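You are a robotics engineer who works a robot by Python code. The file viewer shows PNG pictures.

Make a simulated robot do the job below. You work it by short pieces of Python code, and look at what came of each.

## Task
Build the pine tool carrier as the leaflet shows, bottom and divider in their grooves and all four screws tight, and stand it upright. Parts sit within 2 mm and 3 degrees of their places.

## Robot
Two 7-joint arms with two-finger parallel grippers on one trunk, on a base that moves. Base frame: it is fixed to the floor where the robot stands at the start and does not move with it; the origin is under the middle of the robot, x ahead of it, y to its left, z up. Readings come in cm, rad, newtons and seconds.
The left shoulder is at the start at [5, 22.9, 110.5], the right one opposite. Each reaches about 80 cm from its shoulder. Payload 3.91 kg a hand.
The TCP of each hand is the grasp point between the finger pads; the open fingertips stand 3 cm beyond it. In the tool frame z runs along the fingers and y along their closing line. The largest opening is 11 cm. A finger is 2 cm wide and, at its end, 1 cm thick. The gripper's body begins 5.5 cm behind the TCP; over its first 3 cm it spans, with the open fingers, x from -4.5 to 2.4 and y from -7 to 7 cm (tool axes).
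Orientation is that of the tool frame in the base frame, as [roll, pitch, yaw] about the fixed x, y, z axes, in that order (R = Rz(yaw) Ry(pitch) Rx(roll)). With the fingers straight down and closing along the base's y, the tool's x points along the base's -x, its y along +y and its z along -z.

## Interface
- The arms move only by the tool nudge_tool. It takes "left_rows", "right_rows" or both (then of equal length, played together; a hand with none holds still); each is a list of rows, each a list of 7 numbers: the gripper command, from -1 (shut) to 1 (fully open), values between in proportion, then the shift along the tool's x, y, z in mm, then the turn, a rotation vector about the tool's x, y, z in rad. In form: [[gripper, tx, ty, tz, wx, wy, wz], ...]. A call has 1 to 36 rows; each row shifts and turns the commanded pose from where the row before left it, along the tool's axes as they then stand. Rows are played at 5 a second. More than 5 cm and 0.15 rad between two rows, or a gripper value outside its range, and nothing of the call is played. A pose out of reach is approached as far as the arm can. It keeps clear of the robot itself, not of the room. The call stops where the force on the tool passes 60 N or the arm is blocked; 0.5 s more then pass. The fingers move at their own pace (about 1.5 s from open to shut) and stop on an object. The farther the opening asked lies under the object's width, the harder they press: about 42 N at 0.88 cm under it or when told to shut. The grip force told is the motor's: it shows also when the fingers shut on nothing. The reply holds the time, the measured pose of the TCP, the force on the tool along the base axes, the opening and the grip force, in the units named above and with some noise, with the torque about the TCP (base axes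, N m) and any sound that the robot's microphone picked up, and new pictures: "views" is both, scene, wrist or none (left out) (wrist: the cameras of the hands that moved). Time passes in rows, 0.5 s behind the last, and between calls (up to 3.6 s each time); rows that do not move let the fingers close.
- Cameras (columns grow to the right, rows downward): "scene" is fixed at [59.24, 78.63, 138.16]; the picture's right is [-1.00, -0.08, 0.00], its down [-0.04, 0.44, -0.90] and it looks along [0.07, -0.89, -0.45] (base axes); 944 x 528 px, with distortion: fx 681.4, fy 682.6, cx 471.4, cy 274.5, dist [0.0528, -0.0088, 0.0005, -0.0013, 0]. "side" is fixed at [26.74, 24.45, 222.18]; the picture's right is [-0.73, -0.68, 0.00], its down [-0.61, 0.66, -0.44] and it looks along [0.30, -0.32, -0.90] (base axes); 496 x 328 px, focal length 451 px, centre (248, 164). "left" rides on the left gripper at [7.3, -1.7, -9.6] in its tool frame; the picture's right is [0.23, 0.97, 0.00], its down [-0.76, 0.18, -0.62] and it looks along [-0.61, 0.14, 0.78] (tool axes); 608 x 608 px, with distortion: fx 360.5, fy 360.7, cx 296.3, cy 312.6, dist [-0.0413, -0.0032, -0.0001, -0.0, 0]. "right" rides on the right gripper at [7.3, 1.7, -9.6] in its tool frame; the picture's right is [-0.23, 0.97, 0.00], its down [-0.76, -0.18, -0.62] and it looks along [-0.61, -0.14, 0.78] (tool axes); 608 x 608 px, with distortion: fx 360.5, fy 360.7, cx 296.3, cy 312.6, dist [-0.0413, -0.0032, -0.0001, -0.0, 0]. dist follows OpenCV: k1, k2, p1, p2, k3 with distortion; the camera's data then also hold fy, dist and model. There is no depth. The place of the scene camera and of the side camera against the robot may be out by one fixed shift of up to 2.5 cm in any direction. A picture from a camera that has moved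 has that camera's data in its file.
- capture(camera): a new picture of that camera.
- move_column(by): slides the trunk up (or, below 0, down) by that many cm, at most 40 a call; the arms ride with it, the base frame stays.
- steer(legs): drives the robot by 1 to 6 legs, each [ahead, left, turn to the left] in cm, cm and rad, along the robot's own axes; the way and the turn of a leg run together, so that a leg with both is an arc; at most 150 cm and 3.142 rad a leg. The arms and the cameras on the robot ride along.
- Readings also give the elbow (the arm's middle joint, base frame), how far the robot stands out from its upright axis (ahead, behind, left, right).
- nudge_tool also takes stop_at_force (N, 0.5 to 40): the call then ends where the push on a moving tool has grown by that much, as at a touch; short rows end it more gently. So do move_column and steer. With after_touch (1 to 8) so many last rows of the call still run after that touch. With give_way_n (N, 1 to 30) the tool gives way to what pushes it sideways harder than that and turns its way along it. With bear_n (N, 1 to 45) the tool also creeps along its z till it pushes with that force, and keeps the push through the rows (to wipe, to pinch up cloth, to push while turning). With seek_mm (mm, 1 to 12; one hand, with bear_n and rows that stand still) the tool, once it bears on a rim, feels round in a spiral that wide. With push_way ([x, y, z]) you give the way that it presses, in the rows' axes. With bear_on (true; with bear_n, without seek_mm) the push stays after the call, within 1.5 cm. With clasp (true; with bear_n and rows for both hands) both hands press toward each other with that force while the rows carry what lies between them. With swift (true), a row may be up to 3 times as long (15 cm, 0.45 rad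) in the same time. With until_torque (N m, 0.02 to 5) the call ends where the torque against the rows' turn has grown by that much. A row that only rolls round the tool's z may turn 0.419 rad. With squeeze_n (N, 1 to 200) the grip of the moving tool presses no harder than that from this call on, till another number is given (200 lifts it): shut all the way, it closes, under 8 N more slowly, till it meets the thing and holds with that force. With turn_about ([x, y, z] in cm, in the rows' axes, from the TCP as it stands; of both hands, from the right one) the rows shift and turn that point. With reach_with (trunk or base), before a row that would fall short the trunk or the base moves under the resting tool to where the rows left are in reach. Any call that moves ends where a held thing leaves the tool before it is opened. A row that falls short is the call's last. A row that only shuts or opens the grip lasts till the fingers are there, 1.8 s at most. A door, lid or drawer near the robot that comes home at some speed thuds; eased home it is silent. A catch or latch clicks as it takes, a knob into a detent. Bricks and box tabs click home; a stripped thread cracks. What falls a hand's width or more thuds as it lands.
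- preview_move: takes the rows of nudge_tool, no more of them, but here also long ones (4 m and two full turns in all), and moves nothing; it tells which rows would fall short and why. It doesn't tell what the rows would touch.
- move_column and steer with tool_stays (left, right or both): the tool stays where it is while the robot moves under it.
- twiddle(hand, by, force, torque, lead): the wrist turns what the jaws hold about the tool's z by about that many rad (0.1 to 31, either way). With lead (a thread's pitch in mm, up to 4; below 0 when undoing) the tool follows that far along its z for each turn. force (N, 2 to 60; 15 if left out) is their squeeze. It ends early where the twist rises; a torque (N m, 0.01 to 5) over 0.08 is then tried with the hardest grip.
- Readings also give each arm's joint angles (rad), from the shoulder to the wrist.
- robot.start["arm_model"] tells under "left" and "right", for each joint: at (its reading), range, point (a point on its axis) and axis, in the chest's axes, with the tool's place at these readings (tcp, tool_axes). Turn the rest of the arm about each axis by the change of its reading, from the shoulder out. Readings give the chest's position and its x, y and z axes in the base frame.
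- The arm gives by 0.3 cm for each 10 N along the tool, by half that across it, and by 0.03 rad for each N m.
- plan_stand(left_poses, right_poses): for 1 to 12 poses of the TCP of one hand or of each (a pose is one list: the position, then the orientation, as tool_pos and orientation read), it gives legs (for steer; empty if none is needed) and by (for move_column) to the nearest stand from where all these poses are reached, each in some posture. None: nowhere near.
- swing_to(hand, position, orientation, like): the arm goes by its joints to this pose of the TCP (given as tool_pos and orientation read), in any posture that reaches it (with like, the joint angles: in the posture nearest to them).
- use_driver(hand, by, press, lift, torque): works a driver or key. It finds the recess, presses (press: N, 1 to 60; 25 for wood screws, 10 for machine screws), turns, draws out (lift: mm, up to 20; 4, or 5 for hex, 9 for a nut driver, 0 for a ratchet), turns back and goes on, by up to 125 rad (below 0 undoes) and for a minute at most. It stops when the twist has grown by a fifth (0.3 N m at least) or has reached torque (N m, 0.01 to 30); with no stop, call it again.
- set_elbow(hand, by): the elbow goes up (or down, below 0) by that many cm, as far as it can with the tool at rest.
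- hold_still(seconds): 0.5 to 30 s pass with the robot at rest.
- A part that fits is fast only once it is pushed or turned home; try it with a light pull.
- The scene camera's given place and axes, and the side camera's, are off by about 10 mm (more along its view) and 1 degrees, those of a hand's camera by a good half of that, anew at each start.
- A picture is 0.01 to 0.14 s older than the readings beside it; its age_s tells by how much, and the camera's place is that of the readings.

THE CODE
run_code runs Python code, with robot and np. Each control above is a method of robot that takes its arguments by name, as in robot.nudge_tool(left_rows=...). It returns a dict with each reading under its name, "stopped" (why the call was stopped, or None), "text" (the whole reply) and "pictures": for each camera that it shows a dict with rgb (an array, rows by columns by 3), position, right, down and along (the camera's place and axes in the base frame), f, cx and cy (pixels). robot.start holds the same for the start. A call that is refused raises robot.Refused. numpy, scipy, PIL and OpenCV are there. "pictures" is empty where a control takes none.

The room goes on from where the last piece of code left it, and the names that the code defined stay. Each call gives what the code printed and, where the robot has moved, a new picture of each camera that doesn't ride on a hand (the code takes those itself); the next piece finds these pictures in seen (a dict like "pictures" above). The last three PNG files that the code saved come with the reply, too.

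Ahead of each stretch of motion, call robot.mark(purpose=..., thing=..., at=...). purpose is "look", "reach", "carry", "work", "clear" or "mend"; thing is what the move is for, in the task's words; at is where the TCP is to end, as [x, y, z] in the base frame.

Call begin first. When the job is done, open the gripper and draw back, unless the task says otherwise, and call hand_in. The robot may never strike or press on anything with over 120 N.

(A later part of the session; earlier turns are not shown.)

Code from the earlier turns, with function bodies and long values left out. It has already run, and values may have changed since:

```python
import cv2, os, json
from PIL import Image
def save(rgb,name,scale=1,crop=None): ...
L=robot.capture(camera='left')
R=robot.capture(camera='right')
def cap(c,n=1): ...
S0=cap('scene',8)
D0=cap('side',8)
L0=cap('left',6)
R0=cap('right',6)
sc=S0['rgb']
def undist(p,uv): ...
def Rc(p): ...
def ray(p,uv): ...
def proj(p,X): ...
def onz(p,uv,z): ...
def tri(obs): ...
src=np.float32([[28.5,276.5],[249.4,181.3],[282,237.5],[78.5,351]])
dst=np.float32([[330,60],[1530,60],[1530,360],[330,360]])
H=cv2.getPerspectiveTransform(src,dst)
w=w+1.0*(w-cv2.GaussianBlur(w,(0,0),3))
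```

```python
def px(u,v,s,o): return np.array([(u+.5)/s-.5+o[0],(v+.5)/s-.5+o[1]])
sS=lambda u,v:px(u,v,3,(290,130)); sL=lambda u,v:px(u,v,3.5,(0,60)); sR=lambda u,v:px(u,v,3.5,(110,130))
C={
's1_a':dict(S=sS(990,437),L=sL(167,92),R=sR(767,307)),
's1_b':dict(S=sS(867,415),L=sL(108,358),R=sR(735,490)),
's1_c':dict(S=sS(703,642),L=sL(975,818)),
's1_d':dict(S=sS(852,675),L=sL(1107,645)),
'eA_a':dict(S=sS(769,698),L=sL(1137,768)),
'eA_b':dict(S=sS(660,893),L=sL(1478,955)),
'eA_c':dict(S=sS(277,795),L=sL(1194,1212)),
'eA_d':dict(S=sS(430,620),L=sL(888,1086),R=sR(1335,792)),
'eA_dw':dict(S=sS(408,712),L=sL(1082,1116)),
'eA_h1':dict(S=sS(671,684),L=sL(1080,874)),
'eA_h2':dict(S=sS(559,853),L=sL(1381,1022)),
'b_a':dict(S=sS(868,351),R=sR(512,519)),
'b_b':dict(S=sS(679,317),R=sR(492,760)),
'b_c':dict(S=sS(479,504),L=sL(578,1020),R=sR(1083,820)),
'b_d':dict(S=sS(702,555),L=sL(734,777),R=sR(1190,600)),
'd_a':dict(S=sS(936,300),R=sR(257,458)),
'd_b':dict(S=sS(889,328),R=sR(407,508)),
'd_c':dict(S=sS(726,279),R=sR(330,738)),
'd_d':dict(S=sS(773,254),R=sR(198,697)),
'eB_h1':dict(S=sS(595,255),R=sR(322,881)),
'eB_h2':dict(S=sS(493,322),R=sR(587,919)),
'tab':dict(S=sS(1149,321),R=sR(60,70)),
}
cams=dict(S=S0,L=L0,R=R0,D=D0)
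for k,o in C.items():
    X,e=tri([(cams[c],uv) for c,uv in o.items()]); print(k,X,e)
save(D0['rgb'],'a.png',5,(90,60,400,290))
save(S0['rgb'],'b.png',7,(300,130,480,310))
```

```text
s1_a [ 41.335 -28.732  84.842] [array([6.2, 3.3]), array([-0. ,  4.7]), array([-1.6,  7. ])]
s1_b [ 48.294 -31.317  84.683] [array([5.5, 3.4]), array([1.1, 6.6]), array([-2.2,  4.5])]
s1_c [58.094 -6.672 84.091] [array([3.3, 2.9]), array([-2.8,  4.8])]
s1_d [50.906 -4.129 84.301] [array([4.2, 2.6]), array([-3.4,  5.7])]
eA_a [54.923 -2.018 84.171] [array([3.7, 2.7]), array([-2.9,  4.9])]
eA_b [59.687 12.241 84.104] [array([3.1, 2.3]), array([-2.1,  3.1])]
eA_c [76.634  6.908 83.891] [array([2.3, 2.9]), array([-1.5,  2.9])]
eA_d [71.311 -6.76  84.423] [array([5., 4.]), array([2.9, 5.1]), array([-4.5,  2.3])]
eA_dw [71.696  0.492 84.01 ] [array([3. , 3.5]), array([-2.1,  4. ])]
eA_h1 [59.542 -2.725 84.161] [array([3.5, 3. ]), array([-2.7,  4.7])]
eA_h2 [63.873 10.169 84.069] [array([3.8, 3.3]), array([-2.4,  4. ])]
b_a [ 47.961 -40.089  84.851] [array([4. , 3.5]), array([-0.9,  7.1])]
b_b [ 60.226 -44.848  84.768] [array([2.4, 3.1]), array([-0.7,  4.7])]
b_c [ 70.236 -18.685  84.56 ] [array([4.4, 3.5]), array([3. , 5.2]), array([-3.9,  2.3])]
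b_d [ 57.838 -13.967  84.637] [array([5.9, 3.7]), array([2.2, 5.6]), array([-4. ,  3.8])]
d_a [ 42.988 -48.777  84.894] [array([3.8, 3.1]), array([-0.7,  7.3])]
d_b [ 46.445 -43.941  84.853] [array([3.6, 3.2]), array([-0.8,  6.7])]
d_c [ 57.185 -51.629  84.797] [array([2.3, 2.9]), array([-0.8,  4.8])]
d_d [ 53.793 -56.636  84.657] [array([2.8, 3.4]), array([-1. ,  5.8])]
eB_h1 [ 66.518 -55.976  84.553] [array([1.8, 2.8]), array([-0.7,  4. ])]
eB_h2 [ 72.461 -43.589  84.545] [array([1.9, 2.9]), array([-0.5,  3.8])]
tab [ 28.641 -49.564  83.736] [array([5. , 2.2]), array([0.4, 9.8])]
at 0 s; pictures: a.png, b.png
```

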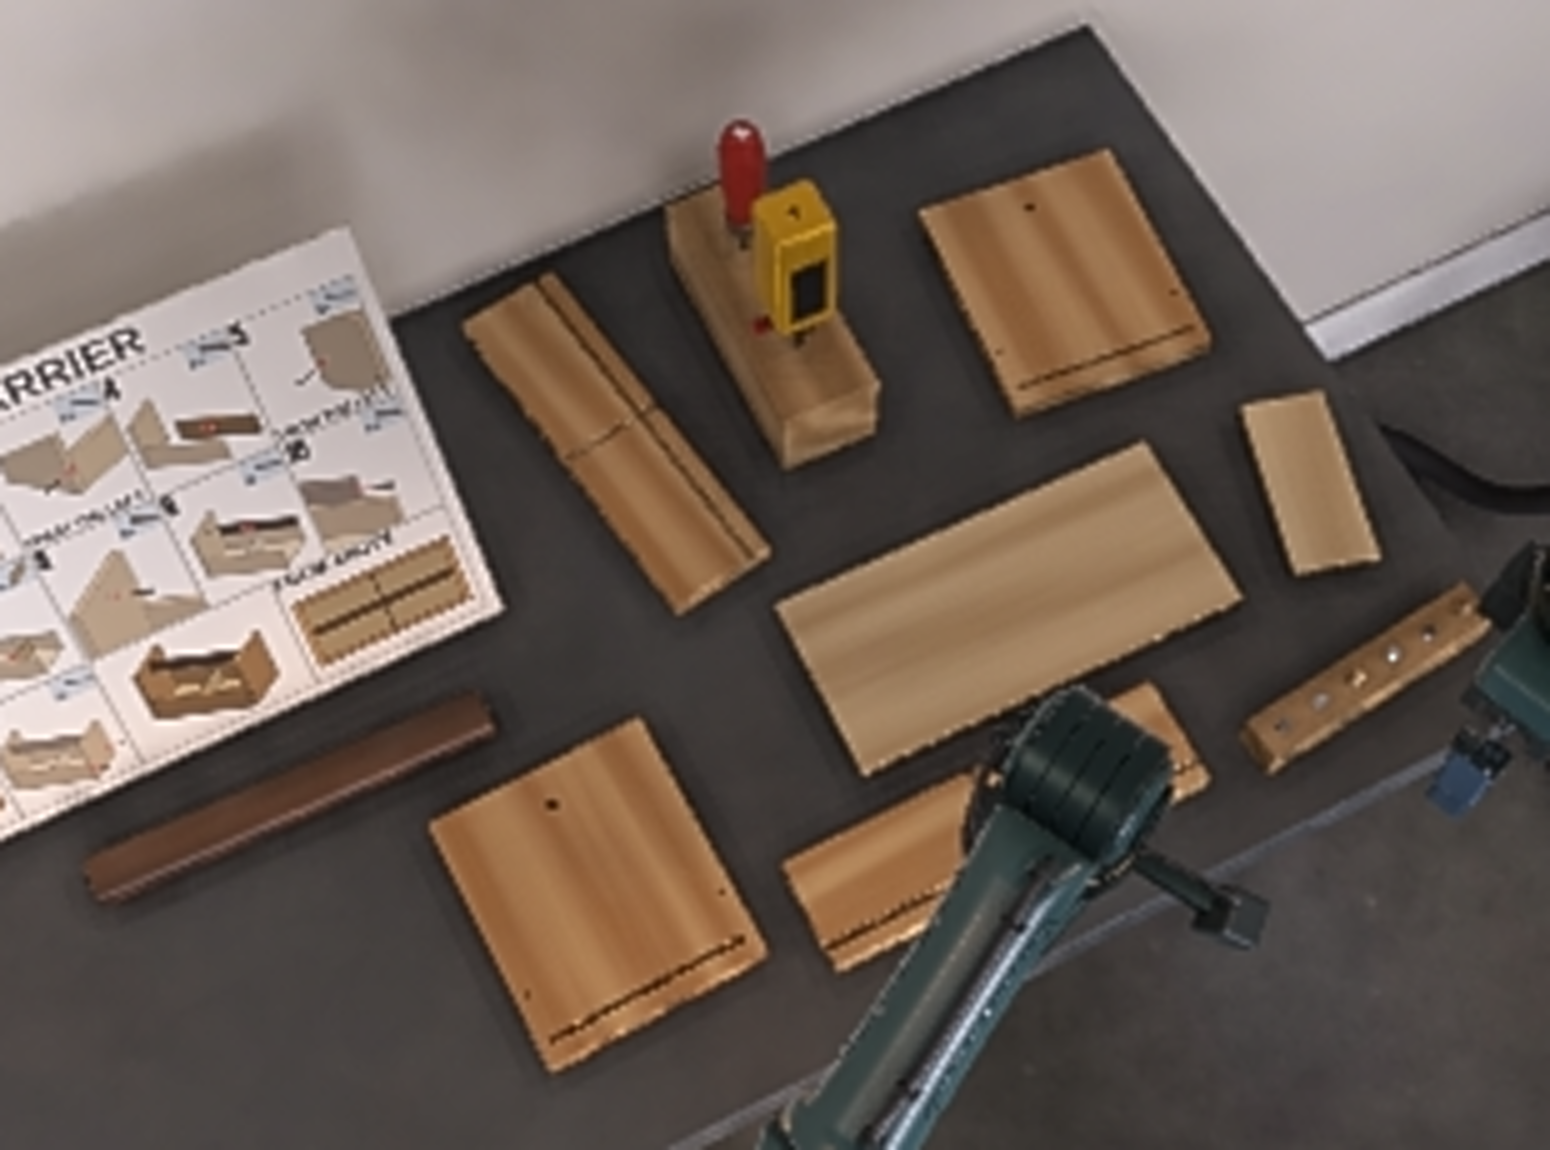

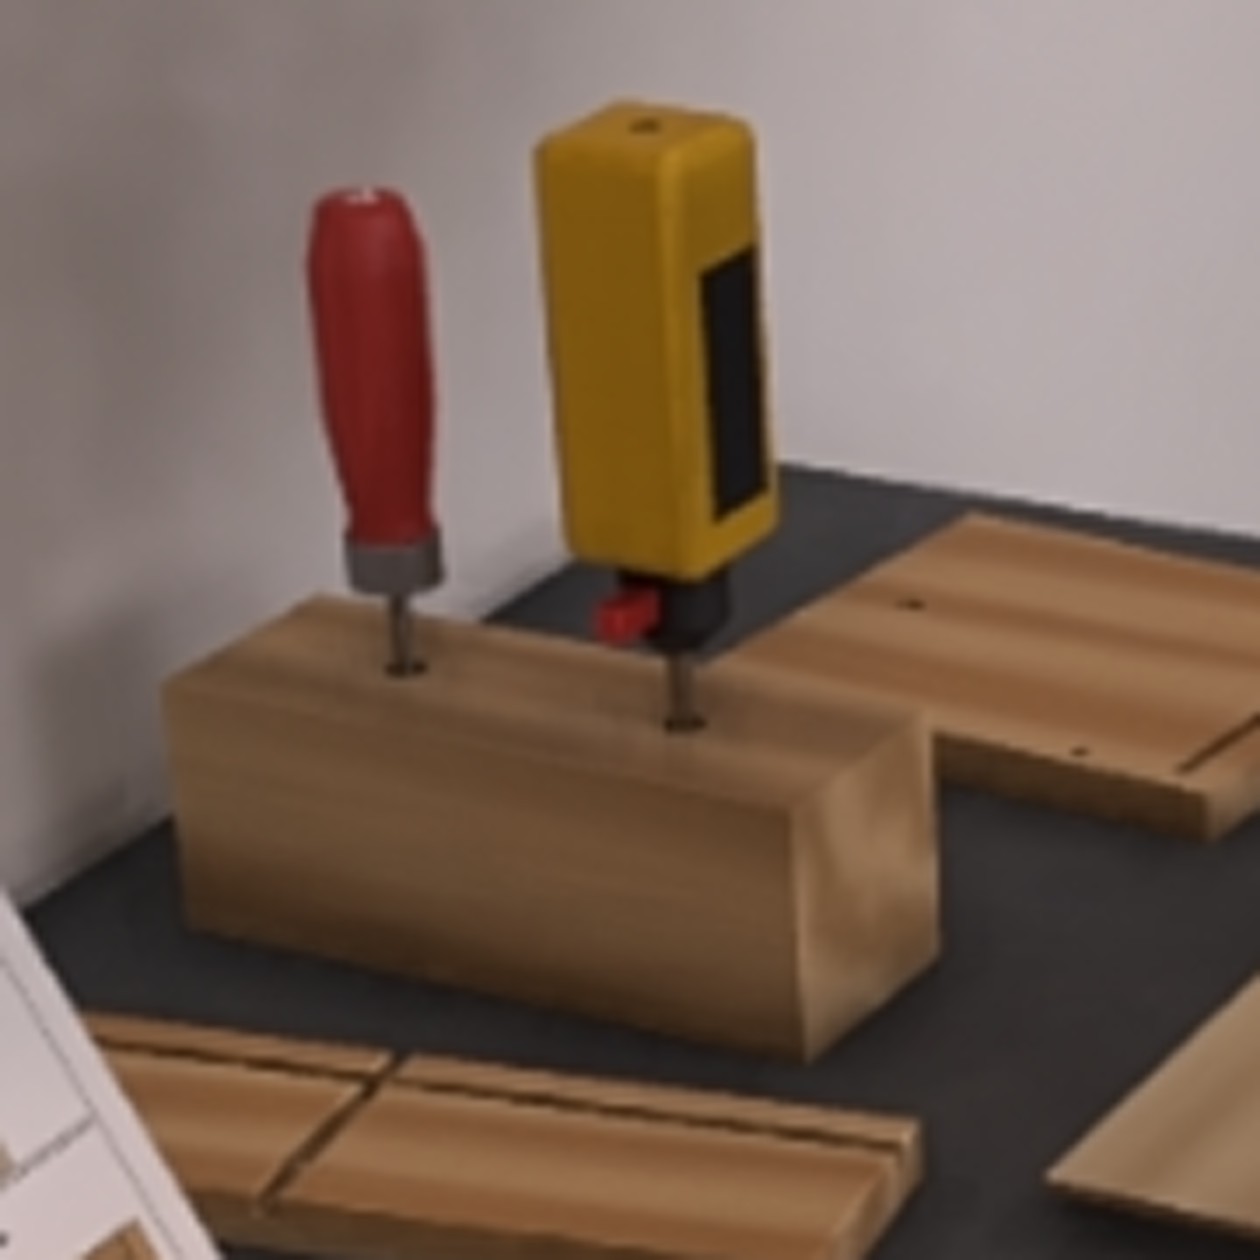

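```python
from scipy.spatial.transform import Rotation as Rot
from scipy.optimize import least_squares
sD=lambda u,v:px(u,v,5,(90,60))
for k,uv in dict(eA_a=(768,945),eA_b=(550,1065),eA_c=(429,824),eA_d=(639,716),eA_dw=(552,804),eA_h1=(722,891),eA_h2=(527,994),
  b_a=(1243,597),b_b=(1144,440),b_c=(776,607),b_d=(865,772),d_a=(1381,560),d_b=(1297,574),d_c=(1242,406),d_d=(1323,390),
  s1_b=(1151,682),s1_c=(782,863),s1_d=(836,962),eB_h1=(1174,293),eB_h2=(999,351)).items(): C[k]['D']=sD(*uv)
C['eB_d']=dict(S=sS(446,219),D=sD(1109,148)); C['eB_a']=dict(S=sS(658,262),D=sD(1211,338)); C['eB_b']=dict(S=sS(549,341),D=sD(1014,405))
C['eB_dw']=dict(S=sS(421,259),D=sD(1030,207))
C['s2_a']=dict(S=sS(425,480),D=sD(771,548),L=sL(507,1058)); C['s2_b']=dict(S=sS(378,545),D=sD(678,607),L=sL(692,1114))
C['drv_top']=dict(S=px(645,125,7,(300,130)),D=sD(795,211)); C['red_top']=dict(S=px(362,195,7,(300,130)),D=sD(741,131))
C['drv_hole']=dict(S=px(684,723,7,(300,130)),D=sD(798,342))
C['blk_a']=dict(S=px(792,810,7,(300,130)),D=sD(783,428)); C['blk_b']=dict(S=px(932,712,7,(300,130)),D=sD(880,384))
C['tab2']=dict(S=sS(1,0)) ; del C['tab2']
def adj(p,d):
    q=dict(p); R=Rot.from_rotvec(d[3:6]).as_matrix(); M=Rc(p)@R.T
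    q['position']=p['position']+d[:3]; q['right'],q['down'],q['along']=M; return q
names=list(C); cn='SLRD'
X0=np.array([tri([(cams[c],uv) for c,uv in C[k].items()])[0] for k in names])
grp=[[i for i,k in enumerate(names) if k[:2] in('s1','s2','eA','eB')],[i for i,k in enumerate(names) if k[:2] in('b_','d_')]]
def res(x):
    cs={c:adj(cams[c],x[6*i:6*i+6]) for i,c in enumerate(cn)}; X=x[24:].reshape(-1,3); r=[]
    for i,k in enumerate(names):
        for c,uv in C[k].items(): r+=list((proj(cs[c],X[i])[0]-uv)/0.5)
    for i,c in enumerate(cn):
        s=(1.5,.017) if c in 'SD' else (.35,.007)
        r+=list(x[6*i:6*i+3]/s[0])+list(x[6*i+3:6*i+6]/s[1])
    for g in grp: r+=list((X[g,2]-X[g,2].mean())/0.03)
    return np.array(r)
so=least_squares(res,np.r_[np.zeros(24),X0.ravel()],loss='soft_l1')
print(so.x[:24].reshape(4,6),np.sqrt(np.mean(so.fun**2)))
P0=dict(zip(names,so.x[24:].reshape(-1,3)))
cs={c:adj(cams[c],so.x[6*i:6*i+6]) for i,c in enumerate(cn)}
for k in names: print(k,P0[k])
d=lambda a,b:round(float(np.linalg.norm(P0[a]-P0[b])),2)
for a,b in [('s1_a','s1_b'),('s1_c','s1_d'),('s1_a','s1_d'),('s1_b','s1_c'),('eA_a','eA_b'),('eA_c','eA_d'),('eA_a','eA_d'),('eA_b','eA_c'),('eA_h1','eA_h2'),('b_a','b_b'),('b_c','b_d'),('b_a','b_d'),('d_a','d_b'),('d_a','d_d')]: print(a,b,d(a,b))
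def ortho(p,z,x0,x1,y0,y1,s):
    xs=np.arange(x1,x0,-1/s); ys=np.arange(y1,y0,-1/s); Y,X=np.meshgrid(ys,xs)
    uv=proj(p,np.c_[X.ravel(),Y.ravel(),np.full(X.size,z)]).astype(np.float32).reshape(*X.shape,2)
    return cv2.remap(p['rgb'],uv[...,0],uv[...,1],cv2.INTER_CUBIC)
o=ortho(cs['D'],P0['tab'][2],-30,140,-100,110,6)
for x in range(-30,141,10): cv2.line(o,(0,(140-x)*6),(8,(140-x)*6),(255,255,0)); cv2.putText(o,str(x),(10,(140-x)*6+4),0,.4,(255,255,0))
for y in range(-100,111,10): cv2.line(o,((110-y)*6,0),((110-y)*6,8),(255,255,0)); cv2.putText(o,str(y),((110-y)*6-8,20),0,.4,(255,255,0))
Image.fromarray(o).save('a.png')
save(S0['rgb'],'b.png',2.5,(560,0,944,528)); save(D0['rgb'],'c.png',3)
```

```text
[[-1.021  0.259 -0.136  0.006 -0.007 -0.007]
 [-0.323  0.397  0.28   0.001 -0.001  0.001]
 [ 0.456 -0.41  -0.266  0.001  0.007 -0.005]
 [ 0.102 -0.189  0.009  0.009 -0.004 -0.005]] 0.52576238960486
s1_a [ 40.935 -28.857  84.032]
s1_b [ 47.839 -31.444  84.037]
s1_c [57.343 -5.976 84.022]
s1_d [50.248 -3.407 84.027]
eA_a [54.237 -1.312 84.023]
eA_b [59.032 12.982 84.031]
eA_c [75.751  7.498 84.028]
eA_d [70.885 -6.823 84.041]
eA_dw [70.867  1.129 84.037]
eA_h1 [58.826 -2.035 84.034]
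eA_h2 [63.18  10.862 84.036]
b_a [ 47.111 -40.212  84.196]
b_b [ 59.281 -44.99   84.198]
b_c [ 69.717 -18.749  84.203]
b_d [ 57.433 -13.952  84.191]
d_a [ 42.119 -48.816  84.197]
d_b [ 45.588 -44.028  84.196]
d_c [ 56.177 -51.669  84.202]
d_d [ 52.72  -56.482  84.193]
eB_h1 [ 65.375 -55.94   84.033]
eB_h2 [ 71.393 -43.805  84.028]
tab [ 27.805 -49.919  82.52 ]
eB_d [ 76.732 -62.438  84.03 ]
eB_a [ 60.907 -54.781  84.034]
eB_b [ 67.56  -41.031  84.03 ]
eB_dw [ 77.587 -54.504  84.03 ]
s2_a [ 72.929 -21.597  84.024]
s2_b [ 74.525 -14.265  84.021]
drv_top [ 80.428 -32.437 105.209]
red_top [ 88.478 -36.048 102.22 ]
drv_hole [ 80.349 -32.367  89.582]
blk_a [ 76.668 -26.768  89.765]
blk_b [ 74.127 -33.758  89.453]
s1_a s1_b 7.37
s1_c s1_d 7.55
s1_a s1_d 27.1
s1_b s1_c 27.18
eA_a eA_b 15.08
eA_c eA_d 15.13
eA_a eA_d 17.54
eA_b eA_c 17.6
eA_h1 eA_h2 13.61
b_a b_b 13.07
b_c b_d 13.19
b_a b_d 28.22
d_a d_b 5.91
d_a d_d 13.08
at 0 s; pictures: a.png, b.png, c.png
```

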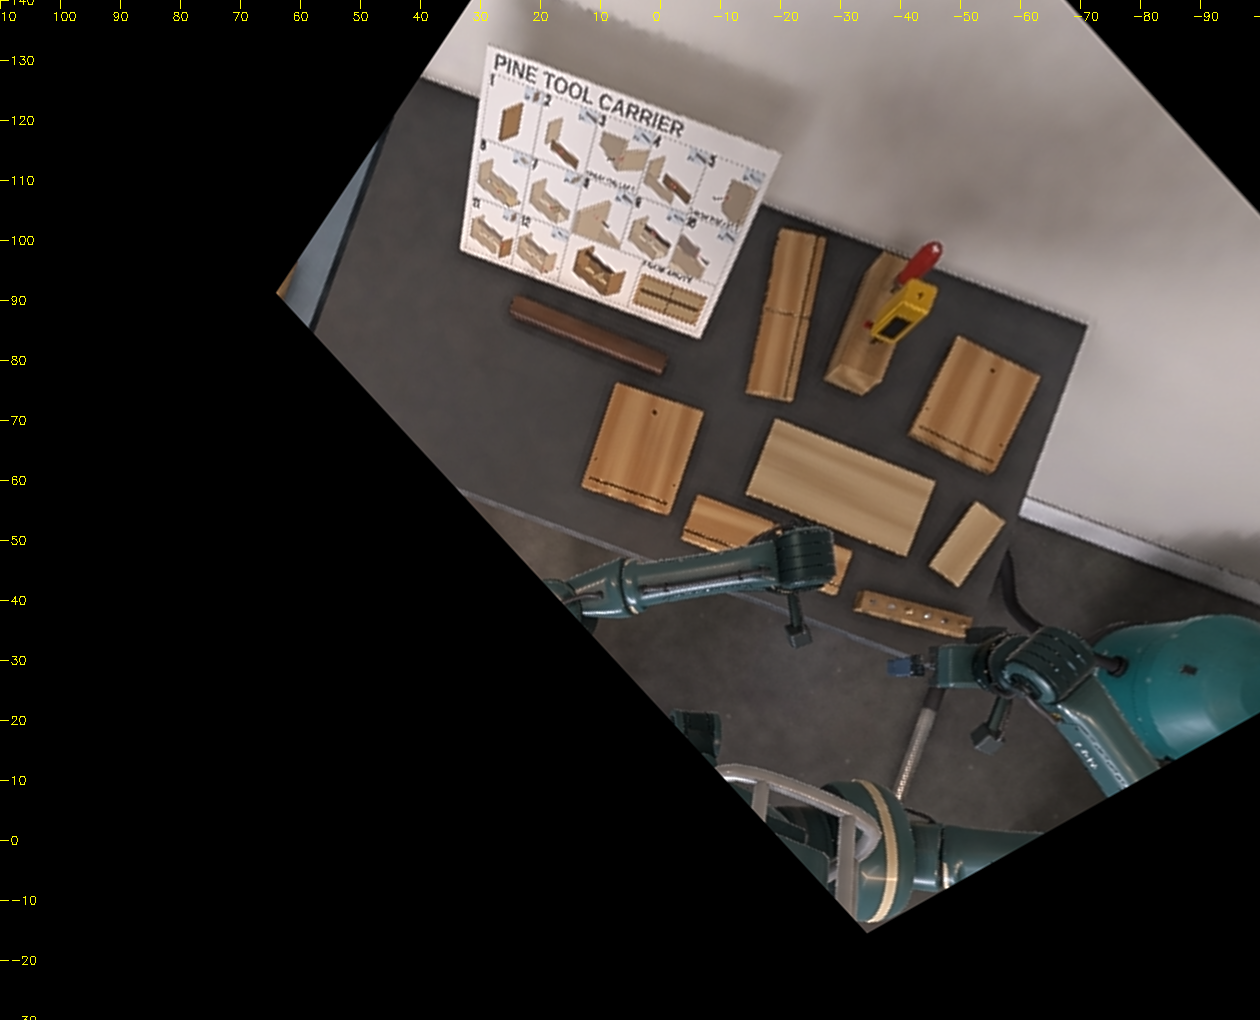

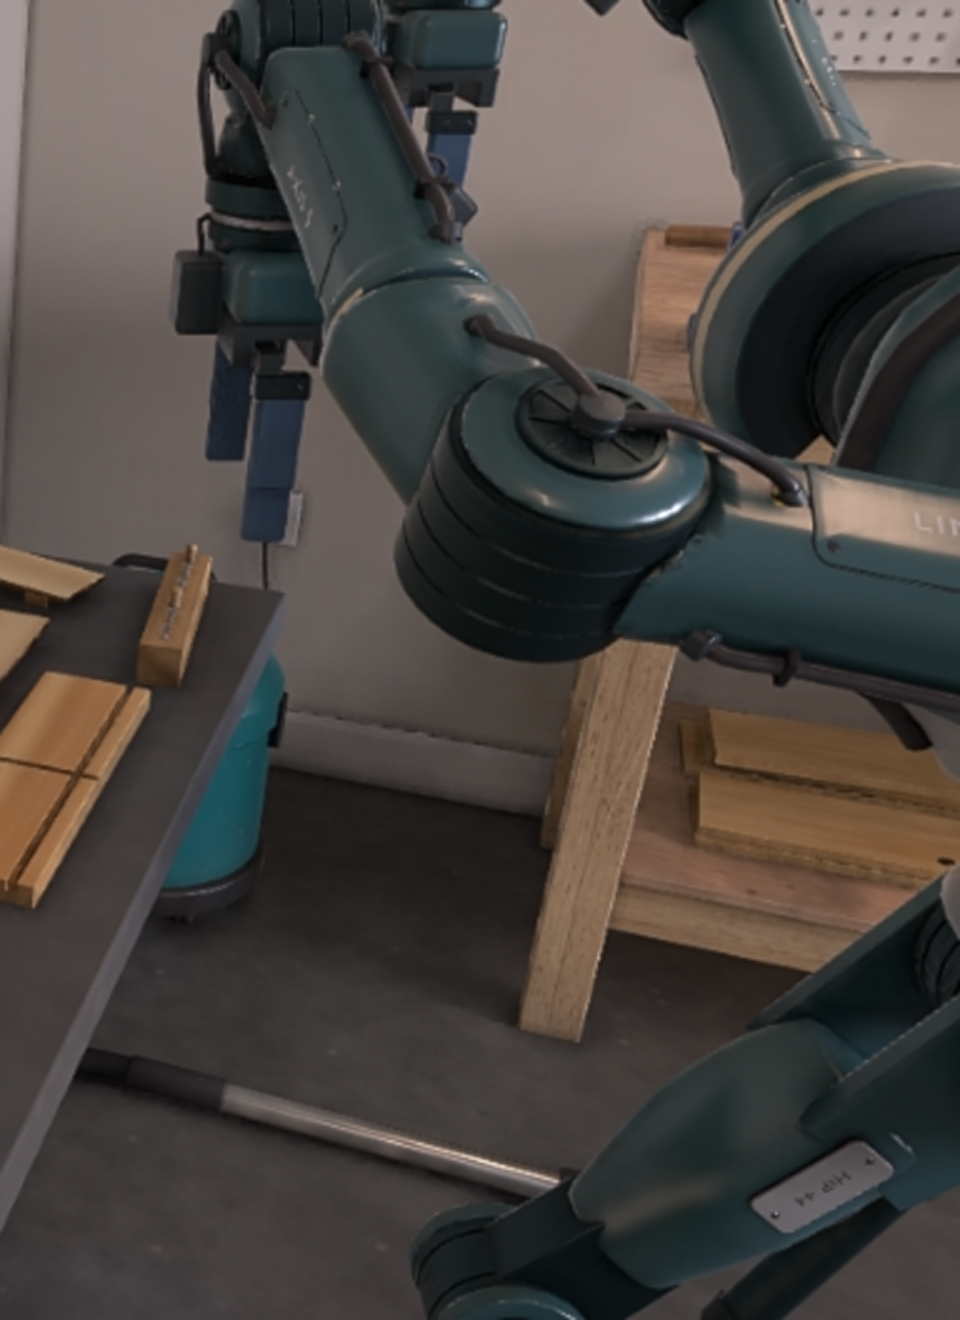

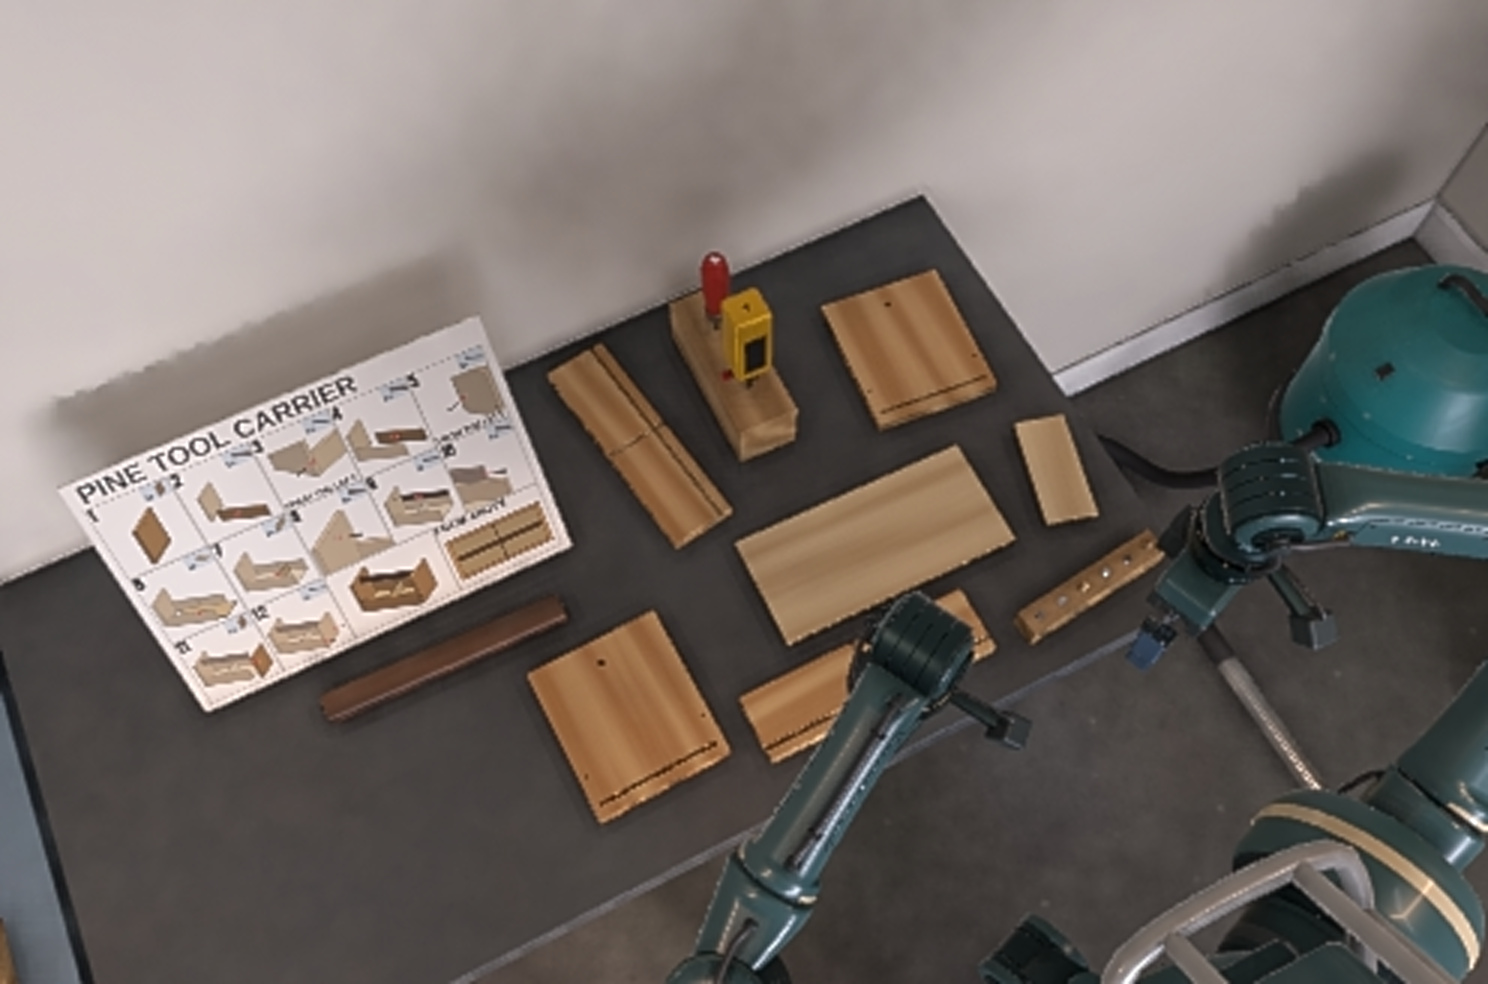

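```python
import time
t=time.time()
for i in range(5):
    r=robot.capture(camera='left'); p=r['pictures']['left']; print(p['position'],p['along'],p['right'])
print(time.time()-t, r['text'], r['taken'])
print(robot.preview_move(left_rows=[[1,0,0,-20,0,0,0]]))
print(os.cpu_count())
# table edge
e=onz(cs['L'],[sL(470,8),sL(1000,365),sL(1530,730)],82.52); e2=onz(cs['R'],[sR(60,70),sR(700,145),sR(1490,245),sR(112,420),sR(210,1020)],82.52); e3=onz(cs['S'],[sS(1149,321),sS(845,950),sS(368,199)],82.52)
print(e,e2,e3,onz(cs['D'],[sD(1087,22)],82.52))
E=np.r_[e,e2[:3],e3[:2]]; a=np.polyfit(E[:,1],E[:,0],1); print(a,np.degrees(np.arctan(a[0])),E[:,0]-np.polyval(a,E[:,1]))
print('knee',tri([(cs['S'],px(490,1270,2.5,(560,0))),(cs['D'],px(1030,960,3,(0,0)))]))
print('wand',onz(cs['S'],[px(230,1100,2.5,(560,0)),px(560,1185,2.5,(560,0))],1.5),onz(cs['D'],[px(1230,665,3,(0,0)),px(1310,785,3,(0,0))],1.5))
print('vac',onz(cs['S'],[px(185,915,2.5,(560,0))],0),'bench',onz(cs['S'],[px(550,1035,2.5,(560,0))],0))
save(S0['rgb'],'a.png',8,(510,195,670,300))
save(S0['rgb'],'b.png',7,(205,345,400,510))
save(S0['rgb'],'c.png',8,(440,280,600,375))
```

```text
[ 33.5   -9.92 117.82] [ 0.606  0.141 -0.783] [-0.227  0.974 -0.   ]
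[ 33.5   -9.92 117.82] [ 0.606  0.141 -0.783] [-0.227  0.974 -0.   ]
[ 33.5   -9.92 117.82] [ 0.606  0.141 -0.783] [-0.227  0.974 -0.   ]
[ 33.5   -9.92 117.82] [ 0.606  0.141 -0.783] [-0.227  0.974 -0.   ]
[ 33.5   -9.92 117.82] [ 0.606  0.141 -0.783] [-0.227  0.974 -0.   ]
3.978701114654541 taken 
{'stopped': None, 'text': 'every row is in reach', 'every row is in reach': '', 'pictures': {}}
2
[[ 38.017 -22.206  82.52 ]
 [ 43.374  -8.195  82.52 ]
 [ 50.711  11.3    82.52 ]] [[ 27.794 -49.912  82.52 ]
 [ 35.23  -30.014  82.52 ]
 [ 44.992  -2.999  82.52 ]
 [ 40.    -54.463  82.52 ]
 [ 76.874 -68.186  82.52 ]] [[ 27.834 -49.961  82.52 ]
 [ 51.504  14.144  82.52 ]
 [ 83.84  -70.343  82.52 ]] [[ 85.966 -71.351  82.52 ]]
[ 0.371 46.324] 20.35344845885838 [-0.069  0.09   0.195 -0.014  0.041 -0.22   0.044 -0.067]
knee (array([ 16.278, -13.678,  47.284]), [array([-0.4, -0.2]), array([0.1, 0.2])])
wand [[ 17.691 -85.08    1.5  ]
 [-16.346 -73.709   1.5  ]] [[ 17.84  -84.791   1.5  ]
 [ -3.357 -76.364   1.5  ]]
vac [[  17.27  -125.937    0.   ]] bench [[ -24.749 -102.498    0.   ]]
at 0 s; pictures: scene, side, a.png, b.png, c.png
```

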